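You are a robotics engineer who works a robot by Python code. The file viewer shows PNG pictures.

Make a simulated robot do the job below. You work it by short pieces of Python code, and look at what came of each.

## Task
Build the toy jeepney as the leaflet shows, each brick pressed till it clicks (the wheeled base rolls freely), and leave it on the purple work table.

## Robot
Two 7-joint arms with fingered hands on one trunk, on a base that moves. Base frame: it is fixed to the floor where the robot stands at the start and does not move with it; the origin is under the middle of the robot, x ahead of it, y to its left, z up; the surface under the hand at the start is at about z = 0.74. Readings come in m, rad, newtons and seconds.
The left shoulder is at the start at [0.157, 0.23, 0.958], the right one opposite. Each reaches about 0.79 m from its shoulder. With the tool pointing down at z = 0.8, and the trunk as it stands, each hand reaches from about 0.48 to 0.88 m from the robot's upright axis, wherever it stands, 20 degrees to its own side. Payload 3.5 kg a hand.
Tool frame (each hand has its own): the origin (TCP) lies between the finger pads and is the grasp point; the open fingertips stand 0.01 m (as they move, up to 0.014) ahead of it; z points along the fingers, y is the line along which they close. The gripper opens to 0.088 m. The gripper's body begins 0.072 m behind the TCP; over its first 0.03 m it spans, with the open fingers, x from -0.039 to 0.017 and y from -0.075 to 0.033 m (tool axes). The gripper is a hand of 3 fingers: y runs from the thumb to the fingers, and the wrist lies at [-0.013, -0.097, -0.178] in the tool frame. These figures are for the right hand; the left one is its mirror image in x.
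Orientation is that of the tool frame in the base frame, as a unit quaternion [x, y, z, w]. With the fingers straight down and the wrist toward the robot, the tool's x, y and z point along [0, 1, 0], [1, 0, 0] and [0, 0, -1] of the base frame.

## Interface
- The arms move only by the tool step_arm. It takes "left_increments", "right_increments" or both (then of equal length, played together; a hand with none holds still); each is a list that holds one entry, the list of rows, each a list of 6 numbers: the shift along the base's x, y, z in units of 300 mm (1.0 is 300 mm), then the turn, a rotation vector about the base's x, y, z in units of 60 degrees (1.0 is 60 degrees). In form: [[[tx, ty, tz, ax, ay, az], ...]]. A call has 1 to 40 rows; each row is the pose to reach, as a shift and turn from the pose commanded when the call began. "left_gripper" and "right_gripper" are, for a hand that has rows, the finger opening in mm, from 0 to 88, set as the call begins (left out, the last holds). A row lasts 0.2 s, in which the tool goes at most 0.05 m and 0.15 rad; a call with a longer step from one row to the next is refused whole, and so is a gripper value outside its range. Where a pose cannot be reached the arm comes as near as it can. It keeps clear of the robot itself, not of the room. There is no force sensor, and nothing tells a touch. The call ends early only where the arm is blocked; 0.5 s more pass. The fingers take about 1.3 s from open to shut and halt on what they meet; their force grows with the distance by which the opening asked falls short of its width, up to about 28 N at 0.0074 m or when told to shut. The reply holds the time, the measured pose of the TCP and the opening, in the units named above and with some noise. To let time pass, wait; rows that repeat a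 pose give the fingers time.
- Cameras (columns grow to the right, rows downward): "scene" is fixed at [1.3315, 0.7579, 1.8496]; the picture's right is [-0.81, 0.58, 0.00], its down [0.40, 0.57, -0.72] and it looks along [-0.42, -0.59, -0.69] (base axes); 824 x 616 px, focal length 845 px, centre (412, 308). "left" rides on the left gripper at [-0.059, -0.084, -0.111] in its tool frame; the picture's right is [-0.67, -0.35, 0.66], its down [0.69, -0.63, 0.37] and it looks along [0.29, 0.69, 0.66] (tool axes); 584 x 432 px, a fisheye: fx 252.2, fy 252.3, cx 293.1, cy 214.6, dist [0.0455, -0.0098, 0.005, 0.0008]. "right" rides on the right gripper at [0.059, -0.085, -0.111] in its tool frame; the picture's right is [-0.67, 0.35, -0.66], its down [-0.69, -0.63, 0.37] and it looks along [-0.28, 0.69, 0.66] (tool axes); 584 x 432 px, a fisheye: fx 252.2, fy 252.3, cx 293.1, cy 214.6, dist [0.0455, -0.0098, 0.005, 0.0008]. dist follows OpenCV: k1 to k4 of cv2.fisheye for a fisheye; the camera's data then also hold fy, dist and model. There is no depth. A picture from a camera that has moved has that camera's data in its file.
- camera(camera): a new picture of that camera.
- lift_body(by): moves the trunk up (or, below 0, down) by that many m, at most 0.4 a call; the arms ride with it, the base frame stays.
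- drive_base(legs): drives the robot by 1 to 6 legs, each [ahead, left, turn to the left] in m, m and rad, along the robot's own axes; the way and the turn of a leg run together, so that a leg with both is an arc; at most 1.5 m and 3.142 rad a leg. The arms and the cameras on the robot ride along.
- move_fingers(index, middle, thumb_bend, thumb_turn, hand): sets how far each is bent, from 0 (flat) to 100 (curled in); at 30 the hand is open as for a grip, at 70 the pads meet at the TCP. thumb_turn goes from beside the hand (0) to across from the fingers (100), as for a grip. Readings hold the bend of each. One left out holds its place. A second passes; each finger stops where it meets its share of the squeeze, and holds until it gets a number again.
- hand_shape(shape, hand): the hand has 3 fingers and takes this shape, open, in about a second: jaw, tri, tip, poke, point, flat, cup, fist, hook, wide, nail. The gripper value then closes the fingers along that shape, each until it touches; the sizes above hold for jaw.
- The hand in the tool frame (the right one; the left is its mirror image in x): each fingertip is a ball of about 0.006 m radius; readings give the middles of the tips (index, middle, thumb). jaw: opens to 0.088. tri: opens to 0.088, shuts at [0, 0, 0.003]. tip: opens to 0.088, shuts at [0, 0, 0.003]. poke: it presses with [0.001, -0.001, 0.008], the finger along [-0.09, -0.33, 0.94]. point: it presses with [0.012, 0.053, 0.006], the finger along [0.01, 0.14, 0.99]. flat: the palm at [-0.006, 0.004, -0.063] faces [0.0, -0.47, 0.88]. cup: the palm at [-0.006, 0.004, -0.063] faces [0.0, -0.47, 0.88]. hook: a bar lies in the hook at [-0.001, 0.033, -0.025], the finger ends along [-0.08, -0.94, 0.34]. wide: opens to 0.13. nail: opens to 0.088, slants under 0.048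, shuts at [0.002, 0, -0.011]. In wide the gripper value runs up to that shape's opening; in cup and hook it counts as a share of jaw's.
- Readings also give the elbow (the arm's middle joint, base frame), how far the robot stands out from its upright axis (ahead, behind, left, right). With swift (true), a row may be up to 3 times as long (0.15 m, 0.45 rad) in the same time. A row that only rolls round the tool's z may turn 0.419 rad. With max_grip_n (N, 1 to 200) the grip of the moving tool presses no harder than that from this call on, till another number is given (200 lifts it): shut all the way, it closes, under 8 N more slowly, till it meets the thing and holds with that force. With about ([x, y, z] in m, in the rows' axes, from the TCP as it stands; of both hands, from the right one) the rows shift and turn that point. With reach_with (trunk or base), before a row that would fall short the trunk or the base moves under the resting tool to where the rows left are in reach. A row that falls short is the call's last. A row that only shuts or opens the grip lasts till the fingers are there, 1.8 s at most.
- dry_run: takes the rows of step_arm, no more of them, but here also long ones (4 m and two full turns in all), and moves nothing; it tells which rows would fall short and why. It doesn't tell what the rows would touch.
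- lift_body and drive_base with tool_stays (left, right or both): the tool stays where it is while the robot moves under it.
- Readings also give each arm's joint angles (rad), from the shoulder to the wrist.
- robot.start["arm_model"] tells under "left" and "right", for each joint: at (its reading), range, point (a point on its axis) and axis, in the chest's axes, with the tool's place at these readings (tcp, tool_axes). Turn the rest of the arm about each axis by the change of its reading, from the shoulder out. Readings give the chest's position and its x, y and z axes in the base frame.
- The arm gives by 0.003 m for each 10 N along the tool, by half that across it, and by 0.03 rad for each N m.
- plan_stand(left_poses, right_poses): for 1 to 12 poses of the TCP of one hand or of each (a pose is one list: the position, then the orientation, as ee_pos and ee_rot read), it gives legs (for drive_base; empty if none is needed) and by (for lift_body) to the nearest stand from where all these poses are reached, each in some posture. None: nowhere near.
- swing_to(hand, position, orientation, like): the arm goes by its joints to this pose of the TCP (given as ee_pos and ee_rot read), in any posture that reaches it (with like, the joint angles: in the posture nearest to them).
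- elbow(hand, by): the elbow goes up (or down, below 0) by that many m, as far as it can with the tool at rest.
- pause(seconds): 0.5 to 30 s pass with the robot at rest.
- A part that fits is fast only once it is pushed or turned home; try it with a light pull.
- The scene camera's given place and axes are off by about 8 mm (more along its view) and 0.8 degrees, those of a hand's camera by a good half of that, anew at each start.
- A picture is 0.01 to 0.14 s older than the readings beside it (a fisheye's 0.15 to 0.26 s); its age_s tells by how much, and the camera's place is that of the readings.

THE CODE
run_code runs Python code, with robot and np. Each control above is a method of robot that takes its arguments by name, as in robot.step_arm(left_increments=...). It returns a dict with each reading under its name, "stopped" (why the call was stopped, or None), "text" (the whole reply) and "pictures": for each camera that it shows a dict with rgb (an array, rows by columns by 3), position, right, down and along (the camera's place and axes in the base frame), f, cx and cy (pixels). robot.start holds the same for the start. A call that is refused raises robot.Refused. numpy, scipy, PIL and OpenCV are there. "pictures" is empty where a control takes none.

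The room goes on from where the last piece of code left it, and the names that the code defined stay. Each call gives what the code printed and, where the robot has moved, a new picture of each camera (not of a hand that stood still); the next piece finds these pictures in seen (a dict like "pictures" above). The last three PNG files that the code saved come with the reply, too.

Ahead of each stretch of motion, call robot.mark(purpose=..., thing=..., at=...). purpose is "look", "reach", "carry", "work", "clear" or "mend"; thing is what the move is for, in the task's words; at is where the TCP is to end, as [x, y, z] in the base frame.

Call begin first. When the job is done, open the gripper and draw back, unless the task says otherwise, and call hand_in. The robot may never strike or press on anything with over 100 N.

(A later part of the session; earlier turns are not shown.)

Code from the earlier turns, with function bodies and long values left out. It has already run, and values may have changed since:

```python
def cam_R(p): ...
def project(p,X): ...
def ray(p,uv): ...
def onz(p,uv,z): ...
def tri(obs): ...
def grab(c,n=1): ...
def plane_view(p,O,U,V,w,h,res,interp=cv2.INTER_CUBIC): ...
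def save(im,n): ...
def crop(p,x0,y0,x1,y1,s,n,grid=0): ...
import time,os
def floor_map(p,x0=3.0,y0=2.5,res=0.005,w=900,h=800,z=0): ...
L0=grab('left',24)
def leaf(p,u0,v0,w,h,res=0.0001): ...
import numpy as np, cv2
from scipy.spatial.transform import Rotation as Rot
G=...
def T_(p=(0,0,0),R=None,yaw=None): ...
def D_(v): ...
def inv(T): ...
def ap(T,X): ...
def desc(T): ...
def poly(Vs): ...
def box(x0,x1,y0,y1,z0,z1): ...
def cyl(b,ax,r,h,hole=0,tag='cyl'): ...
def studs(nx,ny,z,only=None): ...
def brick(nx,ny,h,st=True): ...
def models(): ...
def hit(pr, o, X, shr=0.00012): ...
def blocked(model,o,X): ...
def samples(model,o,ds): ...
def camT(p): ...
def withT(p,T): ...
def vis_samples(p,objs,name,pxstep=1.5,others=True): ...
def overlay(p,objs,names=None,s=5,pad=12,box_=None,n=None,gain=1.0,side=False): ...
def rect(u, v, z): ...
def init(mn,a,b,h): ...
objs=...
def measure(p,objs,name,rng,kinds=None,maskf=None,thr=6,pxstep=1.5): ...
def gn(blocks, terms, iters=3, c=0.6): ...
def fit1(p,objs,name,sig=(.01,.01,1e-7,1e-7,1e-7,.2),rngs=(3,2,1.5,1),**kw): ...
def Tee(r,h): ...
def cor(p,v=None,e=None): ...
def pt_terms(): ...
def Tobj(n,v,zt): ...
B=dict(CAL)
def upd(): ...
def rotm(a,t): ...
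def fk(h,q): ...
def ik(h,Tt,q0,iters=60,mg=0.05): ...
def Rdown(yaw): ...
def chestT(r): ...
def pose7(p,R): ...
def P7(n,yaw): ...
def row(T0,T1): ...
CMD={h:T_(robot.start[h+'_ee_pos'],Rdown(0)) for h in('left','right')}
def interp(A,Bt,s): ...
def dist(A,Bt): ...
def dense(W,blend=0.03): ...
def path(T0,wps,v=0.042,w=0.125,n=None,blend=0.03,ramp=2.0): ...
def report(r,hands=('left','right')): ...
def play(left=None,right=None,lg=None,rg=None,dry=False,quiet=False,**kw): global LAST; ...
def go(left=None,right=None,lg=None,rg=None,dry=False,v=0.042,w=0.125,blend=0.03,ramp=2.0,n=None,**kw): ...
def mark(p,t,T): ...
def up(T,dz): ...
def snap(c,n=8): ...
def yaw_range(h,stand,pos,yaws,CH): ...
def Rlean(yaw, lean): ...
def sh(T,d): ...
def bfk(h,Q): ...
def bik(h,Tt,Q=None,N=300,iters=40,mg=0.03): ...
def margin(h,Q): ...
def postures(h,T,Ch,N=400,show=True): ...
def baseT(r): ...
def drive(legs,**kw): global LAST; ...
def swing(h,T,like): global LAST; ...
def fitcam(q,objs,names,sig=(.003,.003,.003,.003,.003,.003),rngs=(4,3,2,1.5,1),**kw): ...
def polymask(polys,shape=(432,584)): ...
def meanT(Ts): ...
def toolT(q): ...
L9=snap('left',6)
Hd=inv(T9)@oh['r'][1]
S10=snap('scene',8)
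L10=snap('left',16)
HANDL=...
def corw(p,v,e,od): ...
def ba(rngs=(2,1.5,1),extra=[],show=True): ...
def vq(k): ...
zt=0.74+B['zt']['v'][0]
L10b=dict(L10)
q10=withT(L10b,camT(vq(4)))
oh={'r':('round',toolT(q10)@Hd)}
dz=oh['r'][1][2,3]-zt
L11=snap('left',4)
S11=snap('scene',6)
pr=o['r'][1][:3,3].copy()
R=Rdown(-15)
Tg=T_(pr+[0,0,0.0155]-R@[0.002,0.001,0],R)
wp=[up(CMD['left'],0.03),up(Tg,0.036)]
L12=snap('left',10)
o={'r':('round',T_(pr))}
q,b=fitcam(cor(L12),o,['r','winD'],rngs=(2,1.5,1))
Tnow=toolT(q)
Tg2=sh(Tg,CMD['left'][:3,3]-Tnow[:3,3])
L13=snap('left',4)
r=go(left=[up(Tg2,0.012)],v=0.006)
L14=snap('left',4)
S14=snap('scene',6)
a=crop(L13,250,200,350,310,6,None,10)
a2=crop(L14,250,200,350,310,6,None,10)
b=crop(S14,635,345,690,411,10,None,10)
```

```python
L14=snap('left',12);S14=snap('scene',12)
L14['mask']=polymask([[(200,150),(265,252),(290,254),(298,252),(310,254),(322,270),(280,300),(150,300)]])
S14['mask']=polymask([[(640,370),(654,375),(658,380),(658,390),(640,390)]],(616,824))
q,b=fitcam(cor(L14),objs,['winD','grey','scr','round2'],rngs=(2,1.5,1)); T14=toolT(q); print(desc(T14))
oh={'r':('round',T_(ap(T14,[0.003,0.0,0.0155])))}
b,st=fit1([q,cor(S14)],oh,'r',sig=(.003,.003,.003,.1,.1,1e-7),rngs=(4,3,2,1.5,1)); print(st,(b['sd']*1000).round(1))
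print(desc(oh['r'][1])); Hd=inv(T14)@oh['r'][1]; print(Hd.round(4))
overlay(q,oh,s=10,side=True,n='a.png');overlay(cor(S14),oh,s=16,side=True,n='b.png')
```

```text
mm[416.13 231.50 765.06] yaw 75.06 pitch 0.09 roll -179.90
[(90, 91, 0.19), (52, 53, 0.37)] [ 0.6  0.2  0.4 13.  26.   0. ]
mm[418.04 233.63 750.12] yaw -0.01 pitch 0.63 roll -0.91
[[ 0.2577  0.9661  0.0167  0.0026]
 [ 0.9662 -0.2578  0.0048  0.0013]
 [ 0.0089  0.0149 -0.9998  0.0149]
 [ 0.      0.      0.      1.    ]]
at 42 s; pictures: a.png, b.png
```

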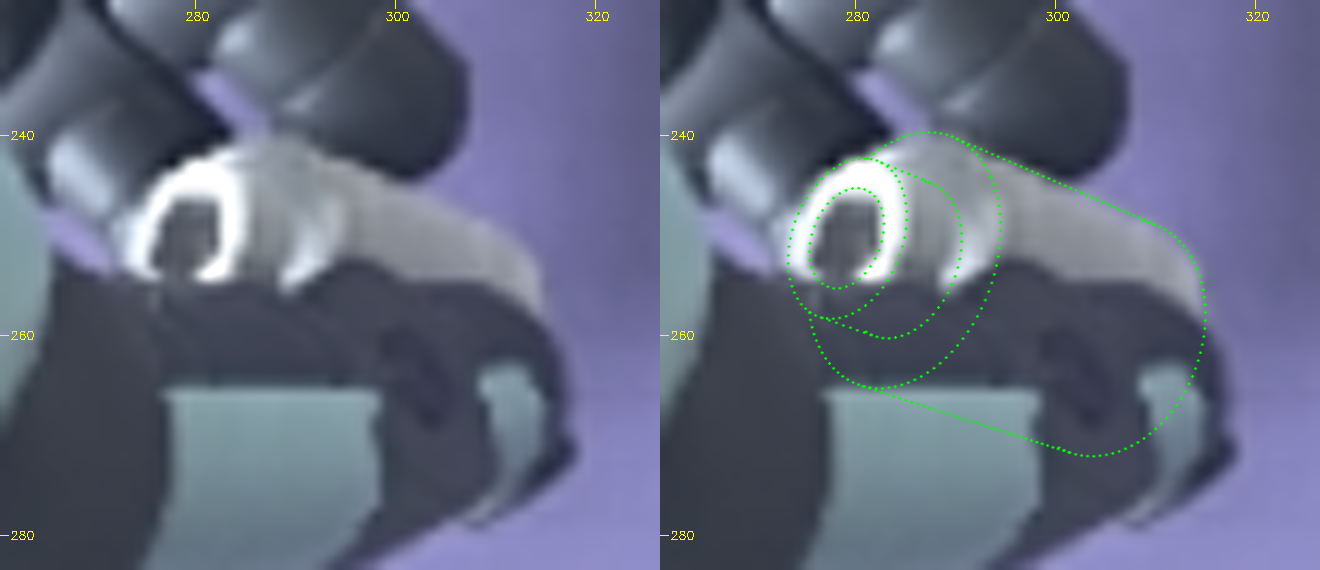

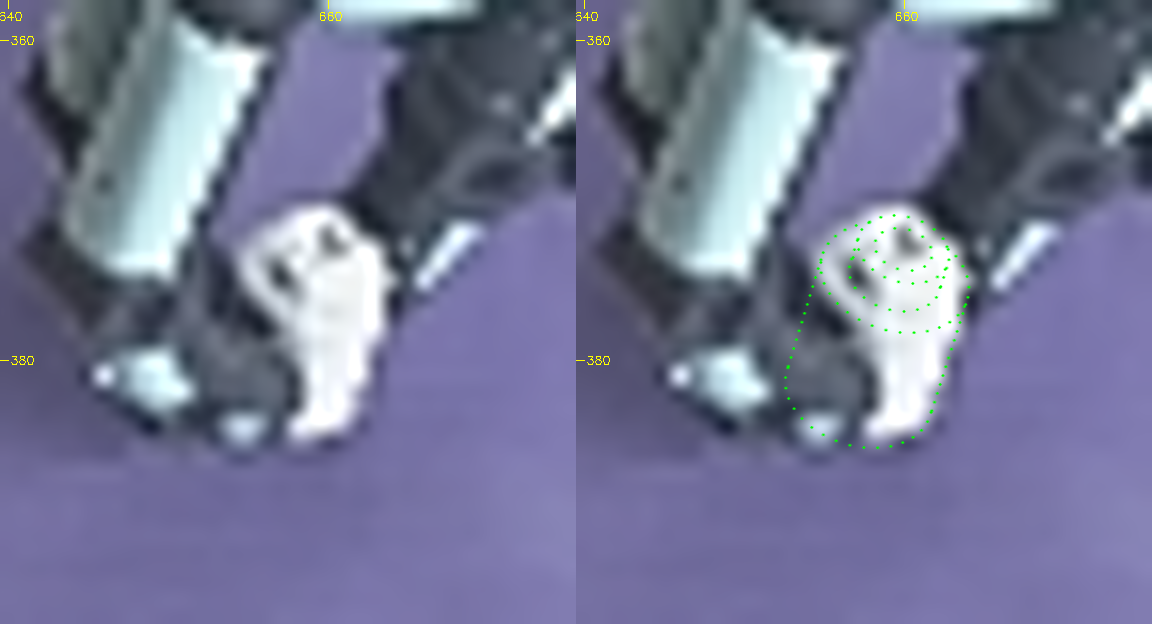

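```python
HOLD={'left':('round1',Hd.copy()),'right':None}
Tc=T_([0.42,0.23,1.045],Rdown(-15))
go(left=[Tc],dry=True)
mark('carry','white round brick',Tc)
r=go(left=[Tc],v=0.04); print(r['left_joint angles'],r['stands out'])
L15=snap('left',4)
save(np.hstack([crop(L14,250,200,350,310,6,None,10),crop(L15,250,200,350,310,6,None,10)]),'a.png')
```

```text
every row is in reach
t=43.9 stopped: None
  left [0.4205, 0.2297, 1.045] err mm [ 0.5 -0.3  0. ] rot mrad [-1.  2. -2.] w 0.0091 tips [[-5.1, 9.2, 2.7], [9.2, 10.8, 3.0], [-1.5, -11.8, 3.6]]
[1.894, 1.325, -0.974, 1.963, 2.037, -1.754, 1.405] [0.587, 0.258, 0.511, 0.561]
at 44 s; pictures: scene, left, a.png
```

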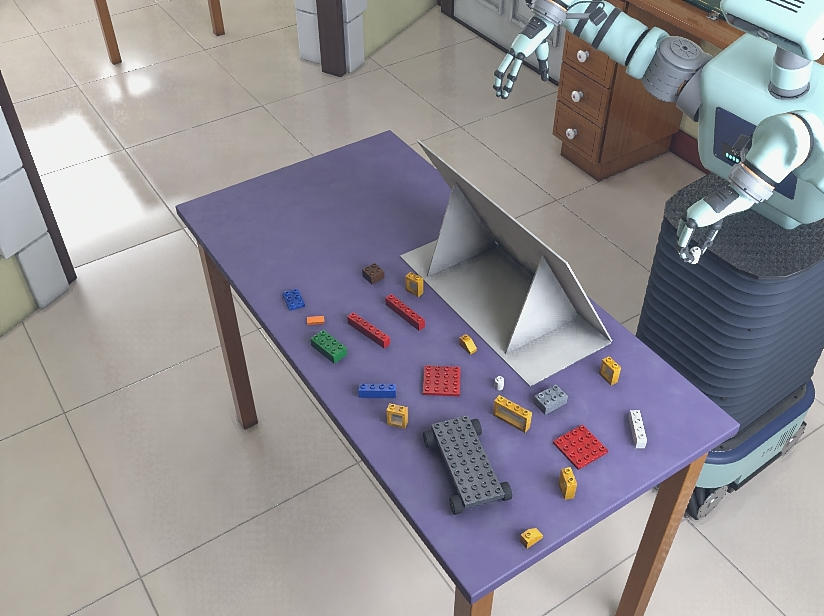

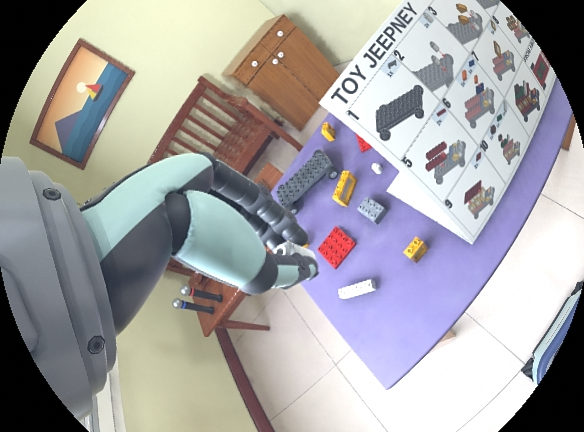

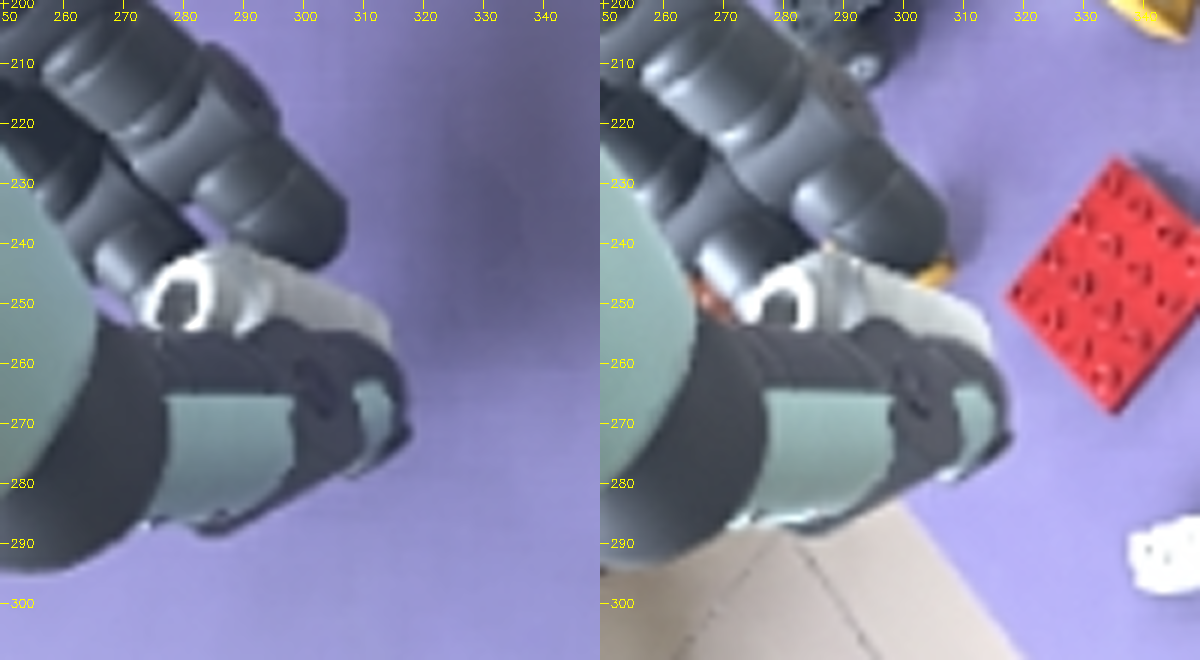

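```python
L15=snap('left',12)
r=robot.pause(seconds=2.5); LAST=r; report(r,['left'])
L16=snap('left',12)
d=np.clip(128+3*(L16['rgbf']-L15['rgbf']),0,255).astype(np.uint8)
save(np.hstack([crop(L15,255,215,325,295,8,None,10),crop(L16,255,215,325,295,8,None,10),crop({'rgb':d},255,215,325,295,8,None,10)]),'a.png')
```

```text
t=46.4 stopped: None
  left [0.4204, 0.2297, 1.0446] err mm [ 0.4 -0.3 -0.4] rot mrad [-1.  2. -2.] w 0.0104 tips [[-5.2, 8.3, 1.7], [9.2, 10.1, 2.9], [-0.7, -12.3, 2.1]]
at 46 s; pictures: scene, a.png
```

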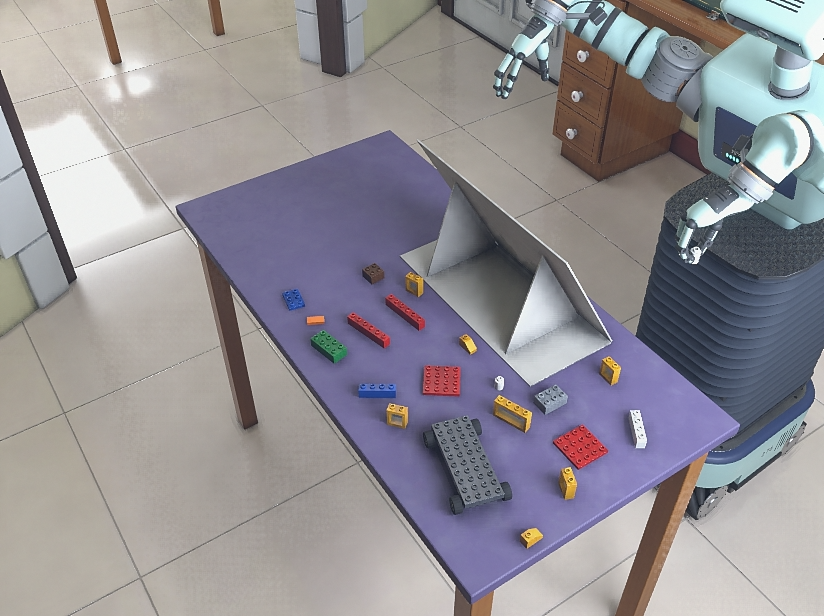

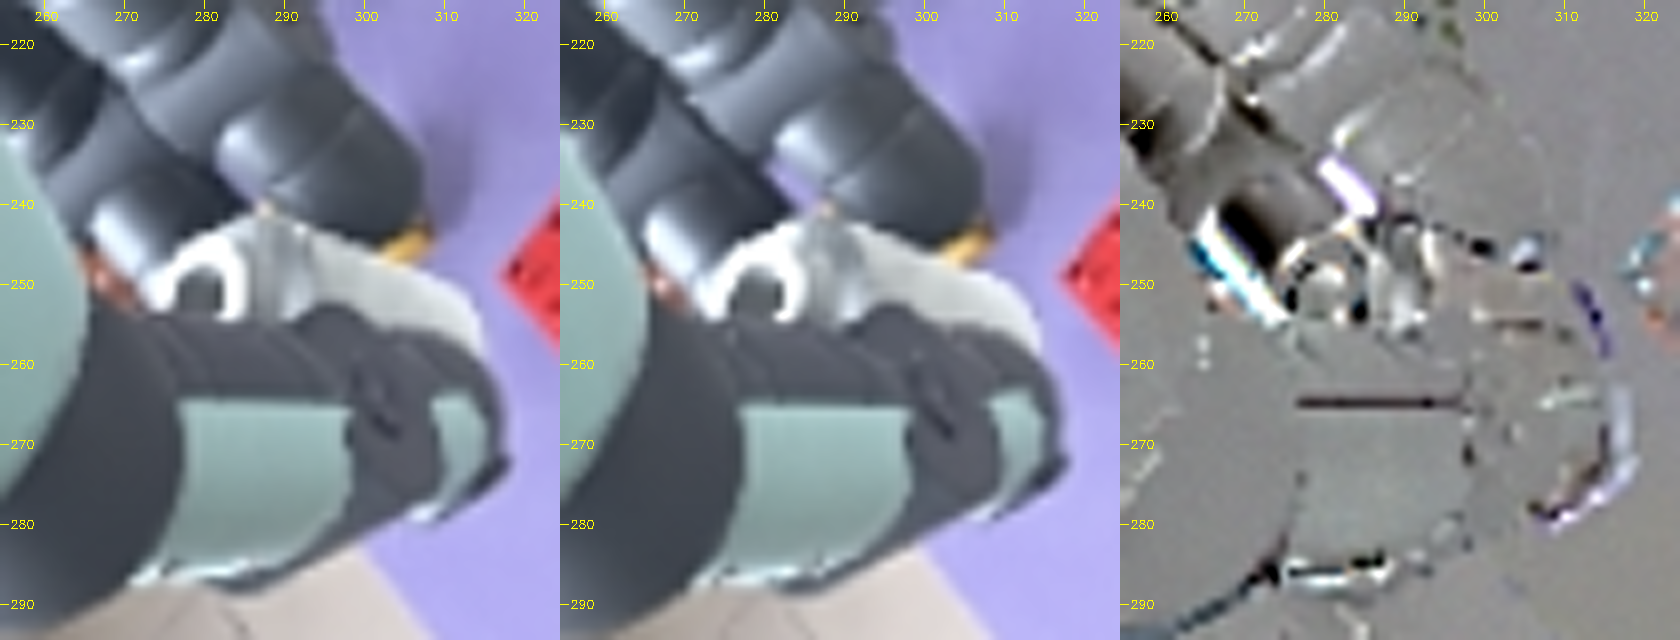

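```python
R=Rdown(-12); spot=np.array([0.718,0.208,zt]); Ts=T_(spot-R@Hd[:3,3],R)
mark('carry','white round brick',Ts)
r=drive([[0.085,0,0]])
wp=[sh(up(Ts,0.085),[-0.03,0.005,0]),up(Ts,0.05),up(Ts,0.012)]
go(left=wp,dry=True)
r=go(left=wp,blend=0.025); print(r['left_joint angles'])
L17=snap('left',6);S17=snap('scene',6)
save(np.hstack([crop(L16,255,215,325,295,8,None,10),crop(L17,255,215,325,295,8,None,10)]),'a.png')
```

```text
base [-0.0339, 0.0609, 0.006]
t=47.9 stopped: None
  left [0.5071, 0.2286, 1.0429] err mm [ 3.8 -3.2 -2.1] rot mrad [-2.  6. -6.] w 0.0104 tips [[-5.2, 8.3, 1.7], [9.2, 10.1, 2.9], [-0.7, -12.3, 2.1]]
  right [0.4526, -0.2194, 1.1] err mm [-2.  -3.1  1.9] rot mrad [-1.  4. -9.] w 0.0876 tips [[4.7, 49.2, 3.1], [-8.7, 49.6, 3.2], [0.1, -49.8, 0.9]]
every row is in reach
t=50.6 stopped: None
  left [0.718, 0.2048, 0.7645] err mm [ 1.8 -1.  -1. ] rot mrad [-5.  3. -9.] w 0.008 tips [[-5.2, 8.3, 1.7], [9.8, 10.8, 4.1], [-1.3, -11.3, 1.8]]
[1.504, 0.649, -1.051, 0.955, 1.34, -1.084, 0.754]
at 51 s; pictures: scene, right, left, a.png
```

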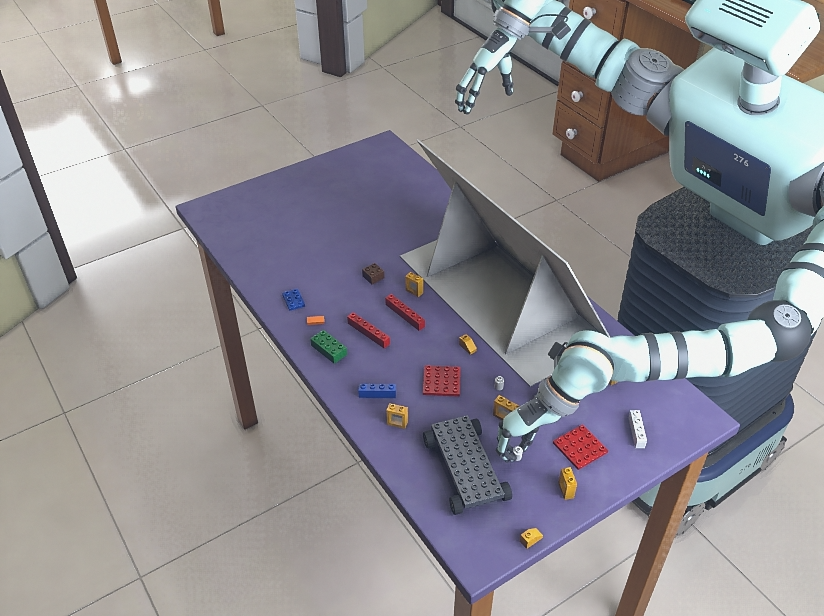

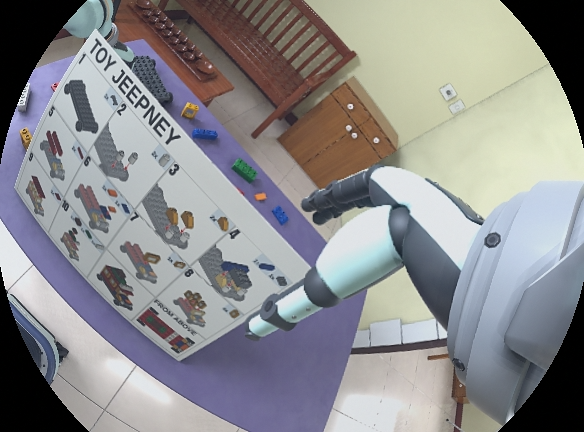

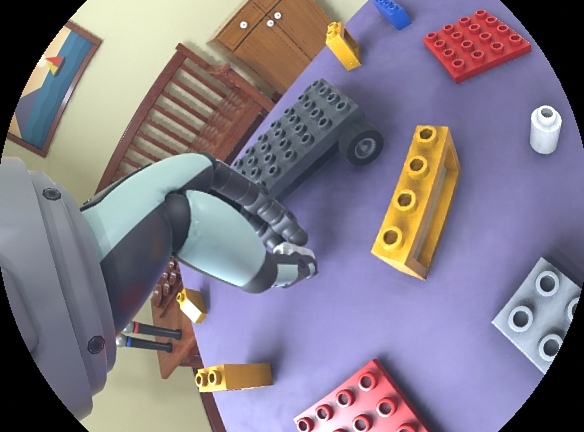

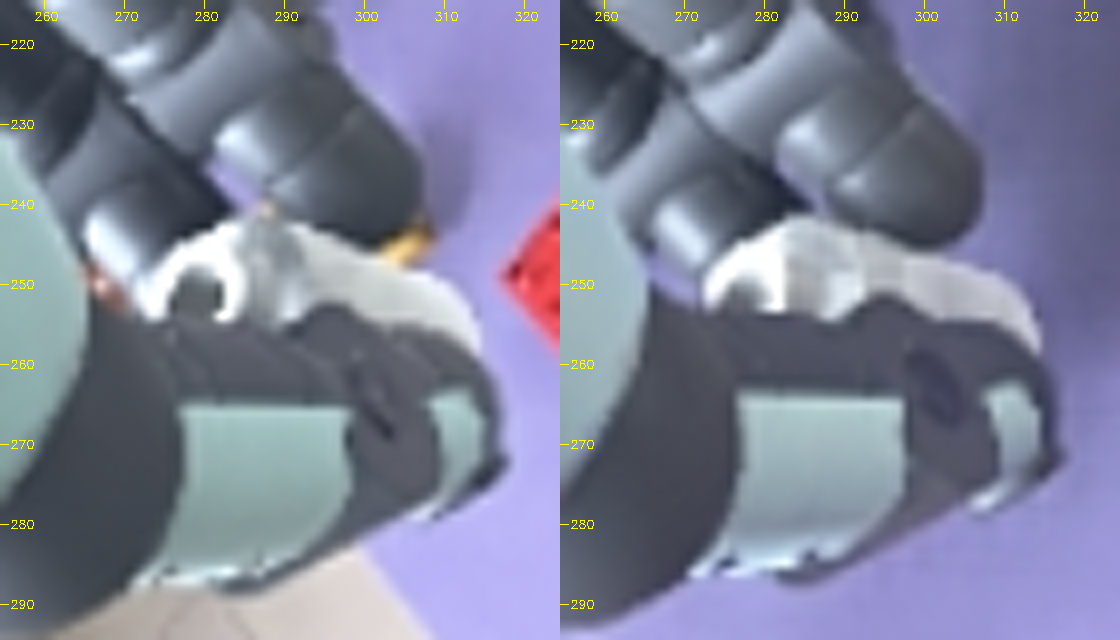

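```python
L17=snap('left',14); L17['stand']=2; L17['mask']=HANDL
q,b=fitcam(cor(L17),objs,['scr','round2','roofA','roofB','grey','winC','winA','slope1'],sig=(.004,.004,.003,.004,.004,.004),rngs=(5,4,3),kinds=['sil','crease','cyl_sil'])
q,b2=fitcam(q,objs,['scr','round2','roofA','roofB','grey','winC','winA','slope1'],rngs=(2,1.5,1)); print((b['v']+b2['v'])*1000)
q17=q; T17=toolT(q); print(desc(T17)); overlay(q,objs,s=2.5,n='a.png',box_=(150,0,584,432))
dz=(T17@Hd)[2,3]-zt; print(dz)
r=go(left=[up(CMD['left'],-dz+0.0002)],v=0.005,ramp=1)
r=play(left=[CMD['left']],lg=30)
L18=snap('left',6); crop(L18,255,215,325,295,8,'b.png',10)
```

```text
[ 0.39908904  1.04209903 -1.5175647  -0.59015817  0.02232775 -1.29674181]
mm[717.94 204.83 762.56] yaw 77.44 pitch 0.31 roll -179.86
0.0090419599990742
t=51.7 stopped: None
  left [0.718, 0.2044, 0.7557] err mm [ 1.8 -1.4 -1. ] rot mrad [-4.  2. -9.] w 0.0104 tips [[-5.2, 8.3, 1.7], [8.7, 10.0, 3.6], [0.6, -11.8, 2.0]]
t=53.1 stopped: None
  left [0.718, 0.2044, 0.7557] err mm [ 1.8 -1.4 -1. ] rot mrad [-7.  2. -9.] w 0.03 tips [[-4.8, 21.2, 3.1], [9.0, 21.2, 2.3], [-0.3, -20.8, 1.9]]
at 53 s; pictures: scene, left, a.png, b.png
```

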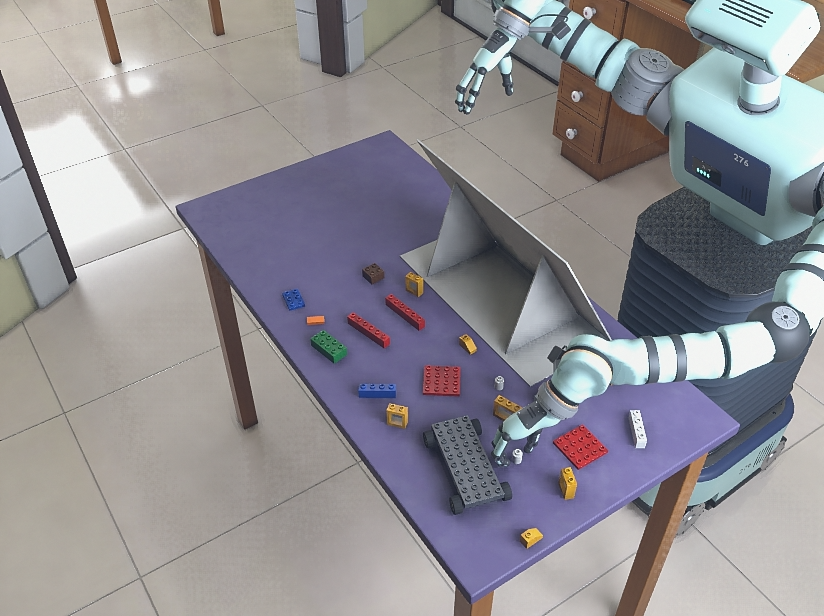

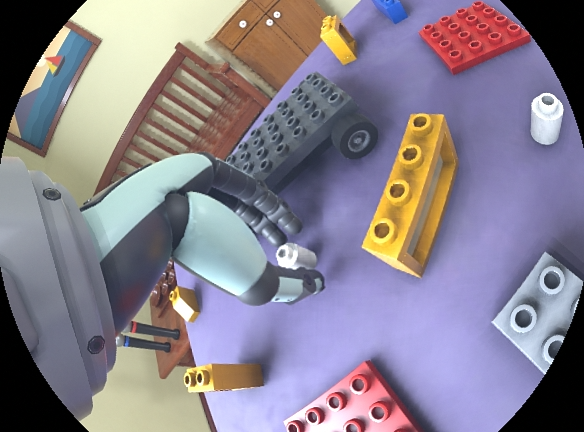

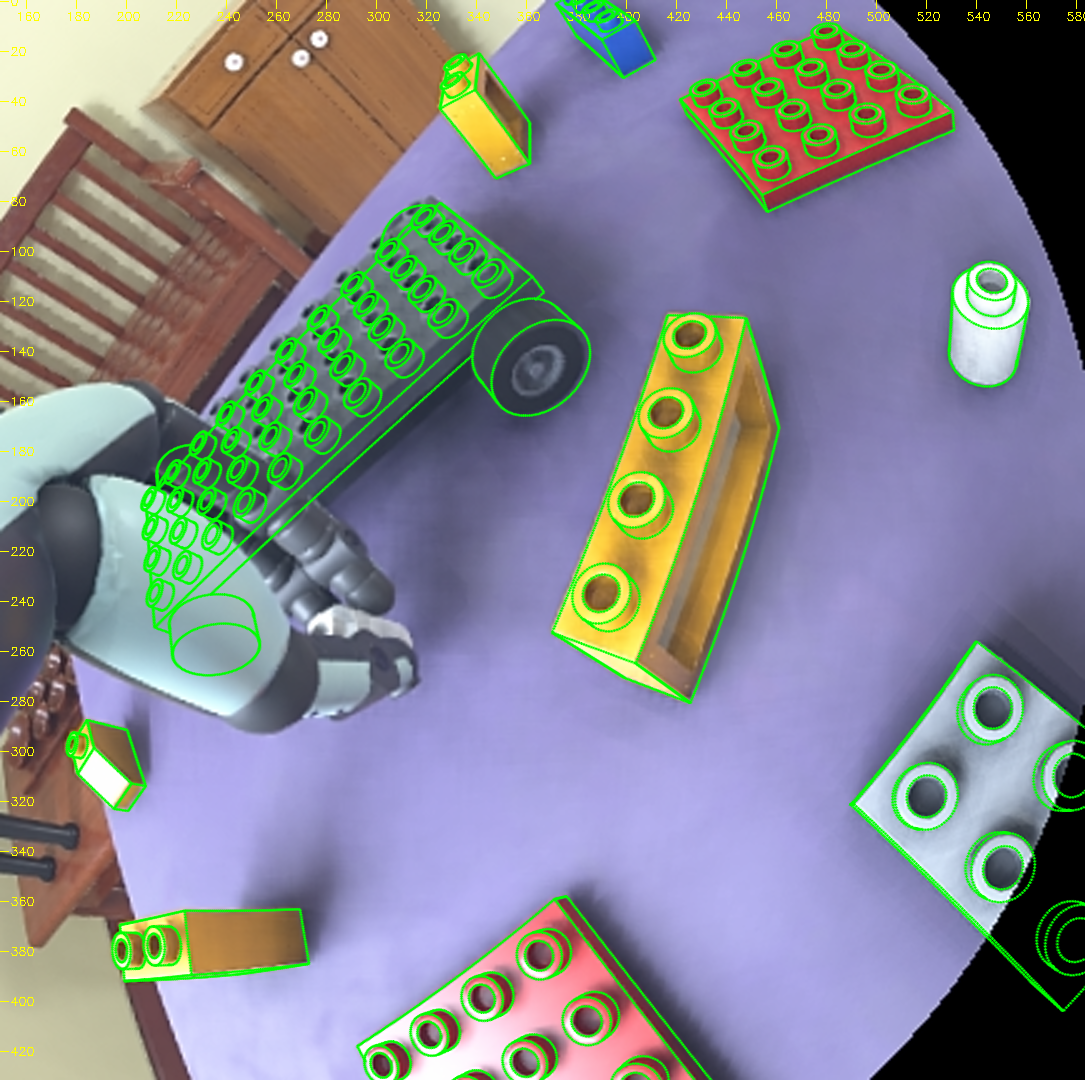

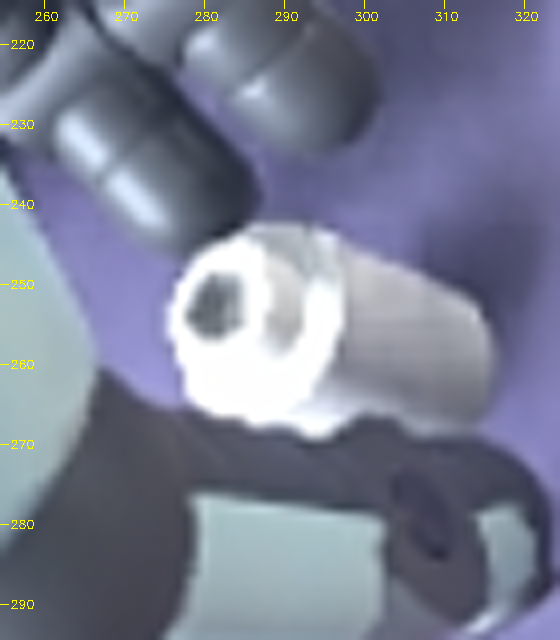

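```python
L18=snap('left',12); L18['mask']=HANDL
q18,b=fitcam(withT(L18,sh(camT(q17),[0,0,-0.009])),objs,['scr','round2','roofA','roofB','winC','winA','slope1'],rngs=(3,2,1.5,1))
objs['r1']=('round',T_([0.718,0.208,zt])); fit1(withT(dict(L18,mask=None),camT(q18)),objs,'r1',rngs=(3,2,1.5,1)); print(desc(objs['r1'][1]))
objs.pop('round1'); HOLD['left']=None
Tc=T_([0.50,0.22,1.05],Rdown(-15))
mark('clear','white round brick',Tc)
r=go(left=[up(CMD['left'],0.09),Tc],blend=0.04)
mark('reach','wheeled base',[0.80,0.10,1.05])
r=drive([[-0.03,-0.78,0],[0,-0.61,1.54]])
```

```text
mm[717.84 207.22 738.57] yaw 0.12 pitch 0.00 roll 0.00
t=55.8 stopped: None
  left [0.5017, 0.2185, 1.0502] err mm [ 1.7 -1.5  0.2] rot mrad [ 2.  1. -2.] w 0.0301 tips [[-4.8, 21.2, 3.1], [9.0, 21.2, 2.3], [-0.4, -22.4, 2.0]]
base [0.3202, -1.1175, 1.547]
t=63.9 stopped: None
  left [0.1744, -0.5776, 1.0497] err mm [-2.7  1.3 -0.3] rot mrad [-4.  3.  9.] w 0.0301 tips [[-4.8, 21.2, 3.1], [9.0, 21.2, 2.3], [-0.4, -22.4, 2.0]]
  right [0.6107, -0.6388, 1.1] err mm [-1.2 -1.5  1.9] rot mrad [ 0.  0. -1.] w 0.0876 tips [[4.7, 49.2, 3.1], [-8.7, 49.6, 3.2], [0.1, -49.8, 0.9]]
at 64 s; pictures: scene, right, left
```

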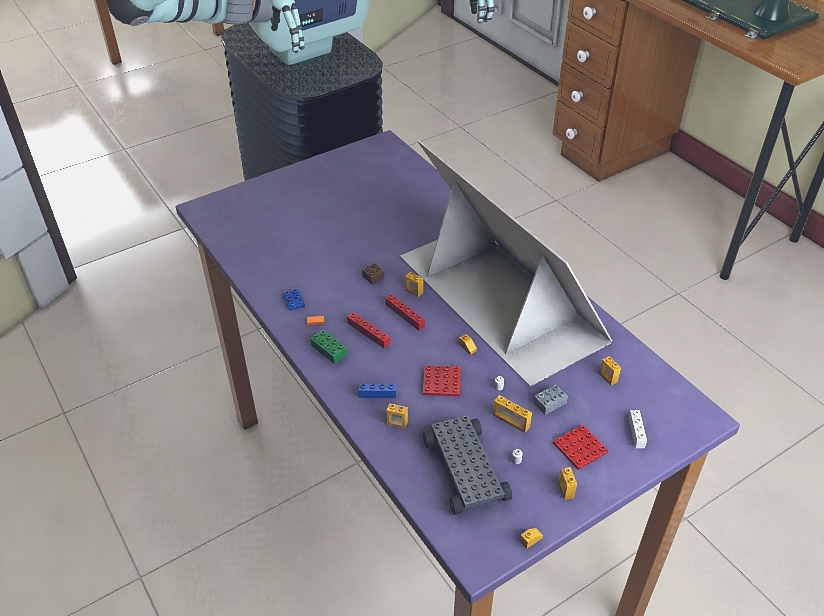

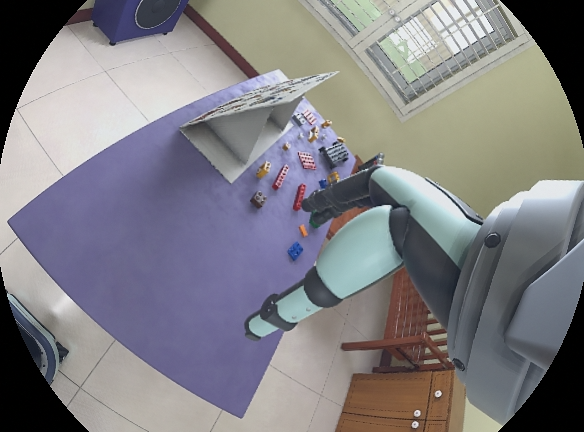

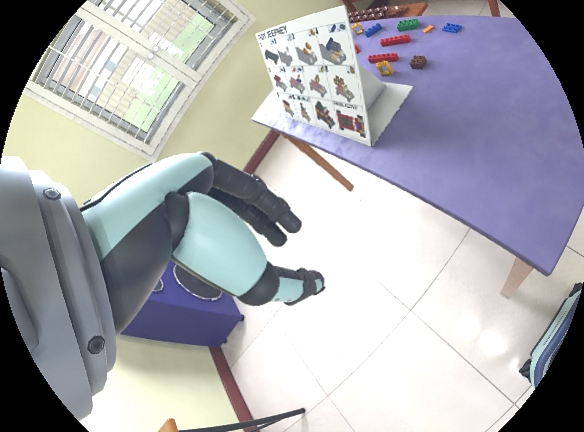

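```python
R1=snap('right',10); R1['stand']=3
r=drive([[0,-0.535,0],[0,-0.61,1.56]])
R2=snap('right',10); R2['stand']=4; LL2=snap('left',6)
save(np.hstack([floor_map(cor(R2),x0=2.2,y0=1.0,w=600,h=400,res=0.004,z=0.0),floor_map(cor(R2),x0=2.2,y0=1.0,w=600,h=400,res=0.004,z=0.442)]),'a.png')
crop(R2,0,0,584,432,2.5,'b.png',20)
```

```text
base [1.2575, -0.749, 3.11]
t=70.9 stopped: None
  left [0.7129, -0.8882, 1.0498] err mm [-4.9 -0.3 -0.2] rot mrad [-0. -3.  3.] w 0.0301 tips [[-4.8, 21.2, 3.1], [9.0, 21.2, 2.3], [-0.4, -22.4, 2.0]]
  right [0.7791, -0.4538, 1.1007] err mm [-0.4 -0.2  2.6] rot mrad [ 1.  1. -5.] w 0.0876 tips [[4.7, 49.2, 3.1], [-8.7, 49.6, 3.2], [0.1, -49.8, 0.9]]
at 71 s; pictures: scene, right, left, a.png, b.png
```

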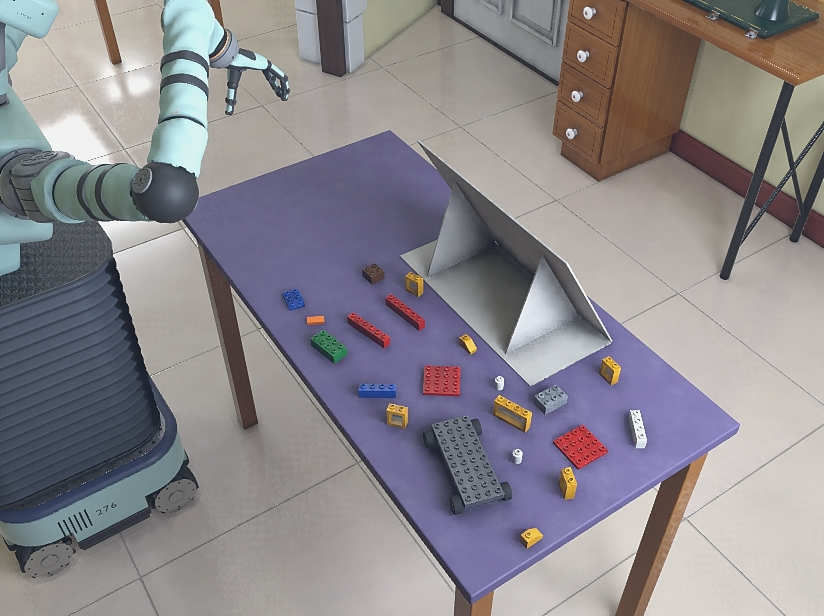

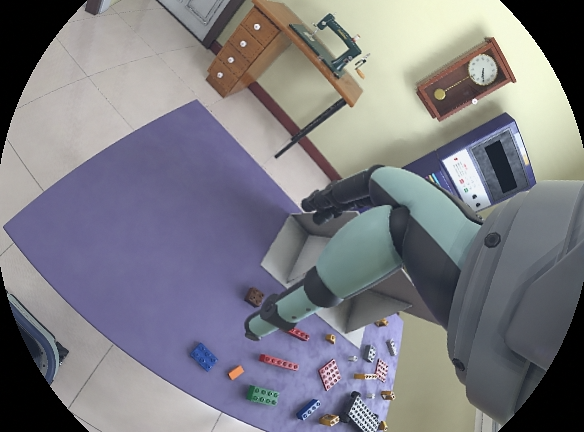

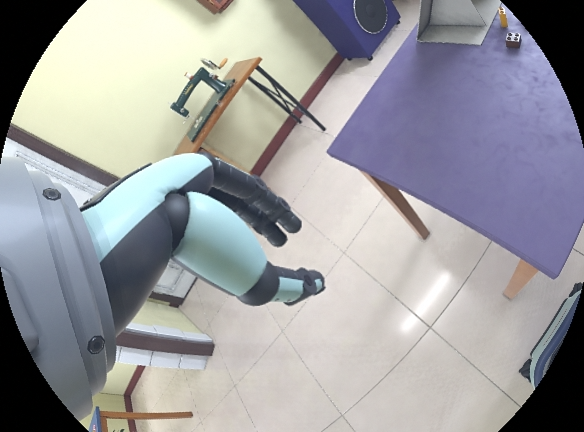

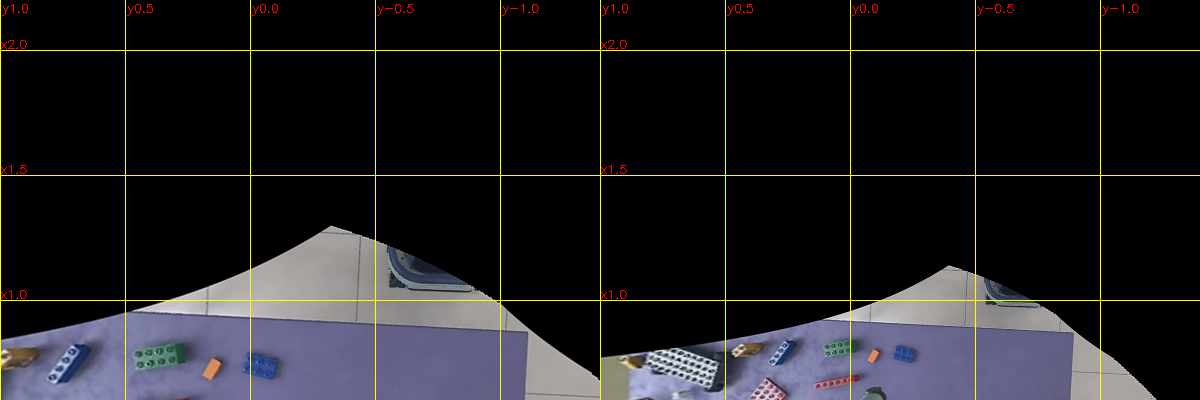

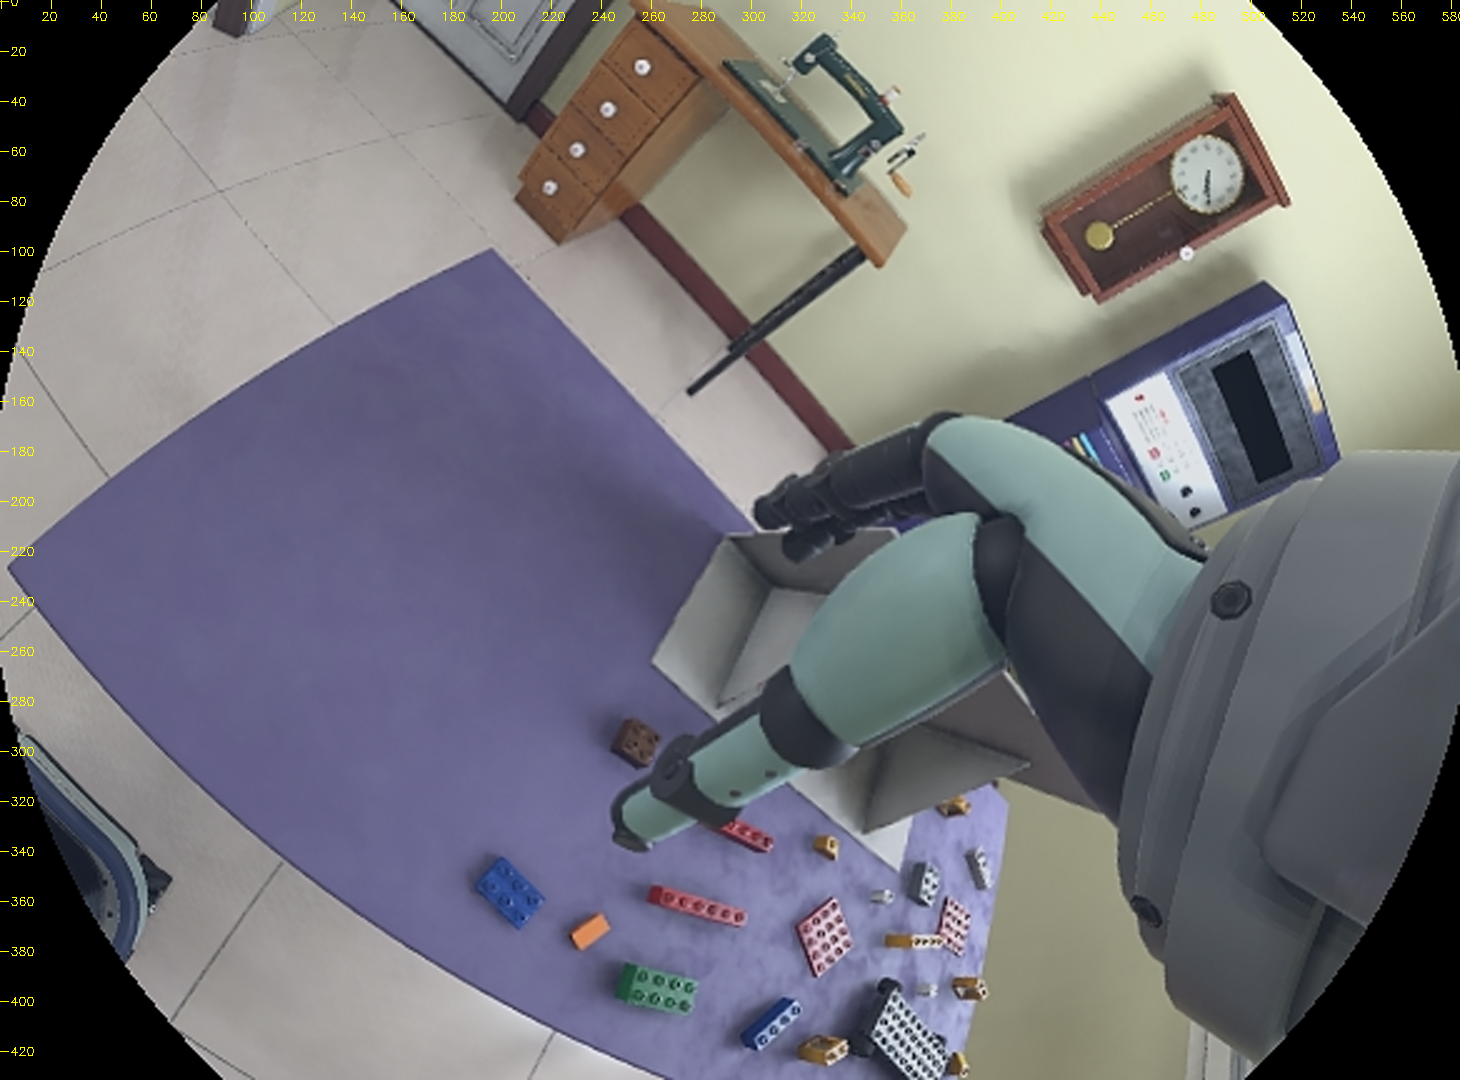

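```python
Lc=cor(L0)
print('coffee',[onz(Lc,uv,0.442).round(3) for uv in[(301.5,141.5),(323,170),(280,160),(262,256),(276,246)]])
Sn=snap('scene',3); Sc=cor(Sn); bT=inv(baseT(LAST))
print('base',[ap(bT,onz(Sc,uv,z)).round(3) for uv,z in[((47,560),.05),((178,491),.05),((201,487),.05),((181,440),.2),((100,492),.2),((113,255),.78),((60,290),.78)]])
def chestL(l): return T_([0.0996-0.537*l,0,0.948+1.2*l],Rot.from_euler('y',24.8-110*l,degrees=True).as_matrix())
def seeds(h,N=40):
    rg=np.random.default_rng(1); s=1 if h=='left' else -1
    Q=np.c_[rg.uniform(0.3,2.6,N),rg.uniform(0.2,1.7,N),rg.uniform(-1.8,0,N),rg.uniform(1,2.2,N),rg.uniform(-2.5,2.5,N),-s*rg.uniform(0.4,2.4,N),rg.uniform(-2.5,2.5,N)]
    return Q
def feas(h,T,stand,l,both=False,N=40,ret=False):
    Ch=T_([stand[0],stand[1],0],yaw=stand[2])@chestL(l); Q=seeds(h,N)
    if both: Q2=Q.copy(); Q2[:,5]*=-1; Q=np.vstack([Q,Q2])
    Q,ok,pts=bik(h,inv(Ch)@T,Q,iters=22); el=ap(Ch,pts[:,3]); s=1 if h=='left' else -1
    ok&=(Q[:,1]<1.85)&(el[:,2]>0.86)
    if not both: ok&=(s*Q[:,5]<0)
    if ret: return Q[ok],el[ok]
    return margin(h,Q[ok]).max() if ok.any() else -1
def at(n,yaw,dz=0.016): return T_(objs[n][1][:3,3]+[0,0,dz],Rdown(yaw))
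def oncar(i,j,z,yaw): return T_(ap(objs['car'][1],[-(i-4.5)*0.016,-(j-1.5)*0.016,z+0.004]),Rdown(yaw))
KEY=[('right','r1',at('r1',175)),('right','round2',at('round2',180)),('right','front',oncar(9,1.5,.016,175)),('right','slope1',at('slope1',270)),('right','slope1b',at('slope1',90)),('right','fr161',oncar(7.5,1.5,.016,161)),('right','grey',at('grey',177)),
 ('right','fr251',oncar(8,1.5,.016,251)),('right','fr71',oncar(8,1.5,.016,71)),('right','scr',at('scr',197,.037)),('right','winC',at('winC',154,.037)),('right','winD',at('winD',176,.037)),('right','roofB',at('roofB',176,.01)),('right','white',at('white',144)),('right','w251',oncar(6,1.5,.08,251)),('right','w71',oncar(6,1.5,.08,71)),
 ('left','hold',oncar(0.5,1.5,.01,120)),('left','slope2',at('slope2',182)),('left','fr161',oncar(8,1.5,.016,161)),('left','fr71',oncar(8,1.5,.016,71)),('left','blue',at('blue',143)),('left','red1',at('red1',191)),('left','red2',at('red2',186)),('left','mid161',oncar(2.5,1.5,.016,161)),('left','bplate',at('bplate',167,.01)),('left','tile',at('tile',150,.01)),('left','winA',at('winA',217,.037)),('left','winB',at('winB',193,.037)),('left','roofA',at('roofA',141,.01)),('left','green',at('green',189)),('left','brown',at('brown',182)),('left','top161',oncar(2.5,1.5,.1,161))]
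C=[((1.26,-0.08,170),0.07),((1.33,-0.08,170),0.07),((1.26,-0.08,170),0.16),((1.26,-0.08,170),-0.03),((1.33,-0.10,155),0.07),((1.30,-0.07,178),0.07)]
print(C); t=time.time()
for h,n,T in KEY: print(h[0],'%8s'%n,' '.join('%5.2f'%feas(h,T,s,l) for s,l in C))
print(time.time()-t)
```

```text
coffee [array([1.532, 0.171, 0.442]), array([1.258, 0.183, 0.442]), array([1.563, 0.323, 0.442]), array([1.148, 0.639, 0.442]), array([1.131, 0.549, 0.442])]
base [array([-0.165, -0.18 ,  0.05 ]), array([ 0.168, -0.175,  0.05 ]), array([ 0.221, -0.197,  0.05 ]), array([ 0.216, -0.152,  0.2  ]), array([ 0.002, -0.186,  0.2  ]), array([ 0.203, -0.127,  0.78 ]), array([ 0.085, -0.169,  0.78 ])]
[((1.26, -0.08, 170), 0.07), ((1.33, -0.08, 170), 0.07), ((1.26, -0.08, 170), 0.16), ((1.26, -0.08, 170), -0.03), ((1.33, -0.1, 155), 0.07), ((1.3, -0.07, 178), 0.07)]
r       r1  0.26  0.45  0.21  0.31  0.55  0.29
r   round2  0.42  0.66  0.59  0.50 -1.00  0.47
r    front  0.15  0.31 -1.00 -1.00  0.42  0.18
r   slope1  1.12  0.96  0.77  0.82 -1.00  1.16
r  slope1b  0.47  0.54  0.52  0.35  0.60  0.46
r    fr161  0.10  0.25 -1.00 -1.00  0.36  0.12
r     grey  0.59  0.31  0.33  0.55 -1.00  0.65
r    fr251  0.64  0.93  1.01  0.41  1.16  0.67
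r     fr71  0.65  0.64  0.61  0.41  0.66  0.64
r      scr  0.44  0.17  0.50  0.35  0.23  0.47
r     winC  0.36  0.54  0.43  0.47  0.66  0.40
r     winD -1.00 -1.00 -1.00  0.14 -1.00 -1.00
r    roofB  0.63  0.25  0.31  0.45 -1.00  0.62
r    white  0.30 -1.00 -1.00  0.70 -1.00 -1.00
r     w251  0.60  0.90  0.90  0.47  1.19  0.64
r      w71  0.69  0.66  0.64  0.30  0.66  0.66
l     hold  0.82  0.90  0.71  0.60  0.81  0.75
l   slope2  0.99  0.98  0.77  0.68  1.01  0.82
l    fr161  0.37  0.37  0.11  0.53  0.73  0.18
l     fr71  0.52  0.16 -1.00  0.68  0.82 -1.00
l     blue  0.24  0.46  0.63 -1.00  0.25  0.48
l     red1  0.26  0.50  0.67 -1.00  0.30  0.52
l     red2  0.54  0.84  0.97  0.26  0.60  0.86
l   mid161  0.67  0.68  0.48  0.67  0.89  0.51
l   bplate  0.03  0.25  0.40 -1.00  0.15  0.24
l     tile  0.04  0.27  0.44 -1.00  0.15  0.27
l     winA  0.34  0.03  0.22  0.30  0.30  0.08
l     winB  0.72  1.06  1.14  0.45  0.80  1.07
l    roofA  0.70  0.98  0.93  0.41  0.72  0.96
l    green -1.00  0.20  0.39 -1.00 -1.00  0.22
l    brown  0.53  0.84  0.94  0.27  0.64  0.84
l   top161  0.74  0.76  0.57  0.64  0.85  0.59
3.399836540222168
at 71 s; pictures: none, as the robot has not moved
```

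```python
def leg_to(x,y,a):
    b=baseT(LAST); d=inv(b)@T_([x,y,0],yaw=a); th=np.arctan2(d[1,0],d[0,0])
    Vm=np.eye(2) if abs(th)<1e-4 else np.array([[np.sin(th),-(1-np.cos(th))],[1-np.cos(th),np.sin(th)]])/th
    return [float(v) for v in np.linalg.solve(Vm,d[:2,3])]+[float(th)]
lg=leg_to(1.32,-0.095,167); print(lg)
mark('reach','wheeled base',[0.80,0.10,1.05])
r=drive([lg]); print(r['left_joint angles'],r['right_joint angles'])
R3=snap('right',12); R3['stand']=5; L20=snap('left',12); L20['stand']=5; S20=snap('scene',8)
o={k:v for k,v in objs.items()}
overlay(cor(R3),o,s=2.5,n='a.png',box_=(0,0,584,432)); overlay(cor(L20),o,s=2.5,n='b.png',box_=(0,0,584,432))
```

```text
[0.022346389361981023, -0.6576453648394631, -0.1953001491694697]
base [1.3157, -0.1018, 2.91]
t=75.0 stopped: None
  left [0.7591, -0.1316, 1.0508] err mm [-0.1 -0.9  0.8] rot mrad [-3. -2. 11.] w 0.0301 tips [[-4.8, 21.2, 3.1], [9.0, 21.2, 2.3], [-0.4, -22.4, 2.0]]
  right [0.9061, 0.2829, 1.0995] err mm [0.1 0.2 1.4] rot mrad [0. 0. 0.] w 0.0876 tips [[4.7, 49.2, 3.1], [-8.7, 49.6, 3.2], [0.1, -49.8, 0.9]]
[1.908, 1.285, -0.96, 1.957, 2.051, -1.799, 1.45] [1.866, 1.635, -0.791, 2.023, -2.178, 2.014, -2.927]
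at 75 s; pictures: scene, right, left, a.png, b.png
```

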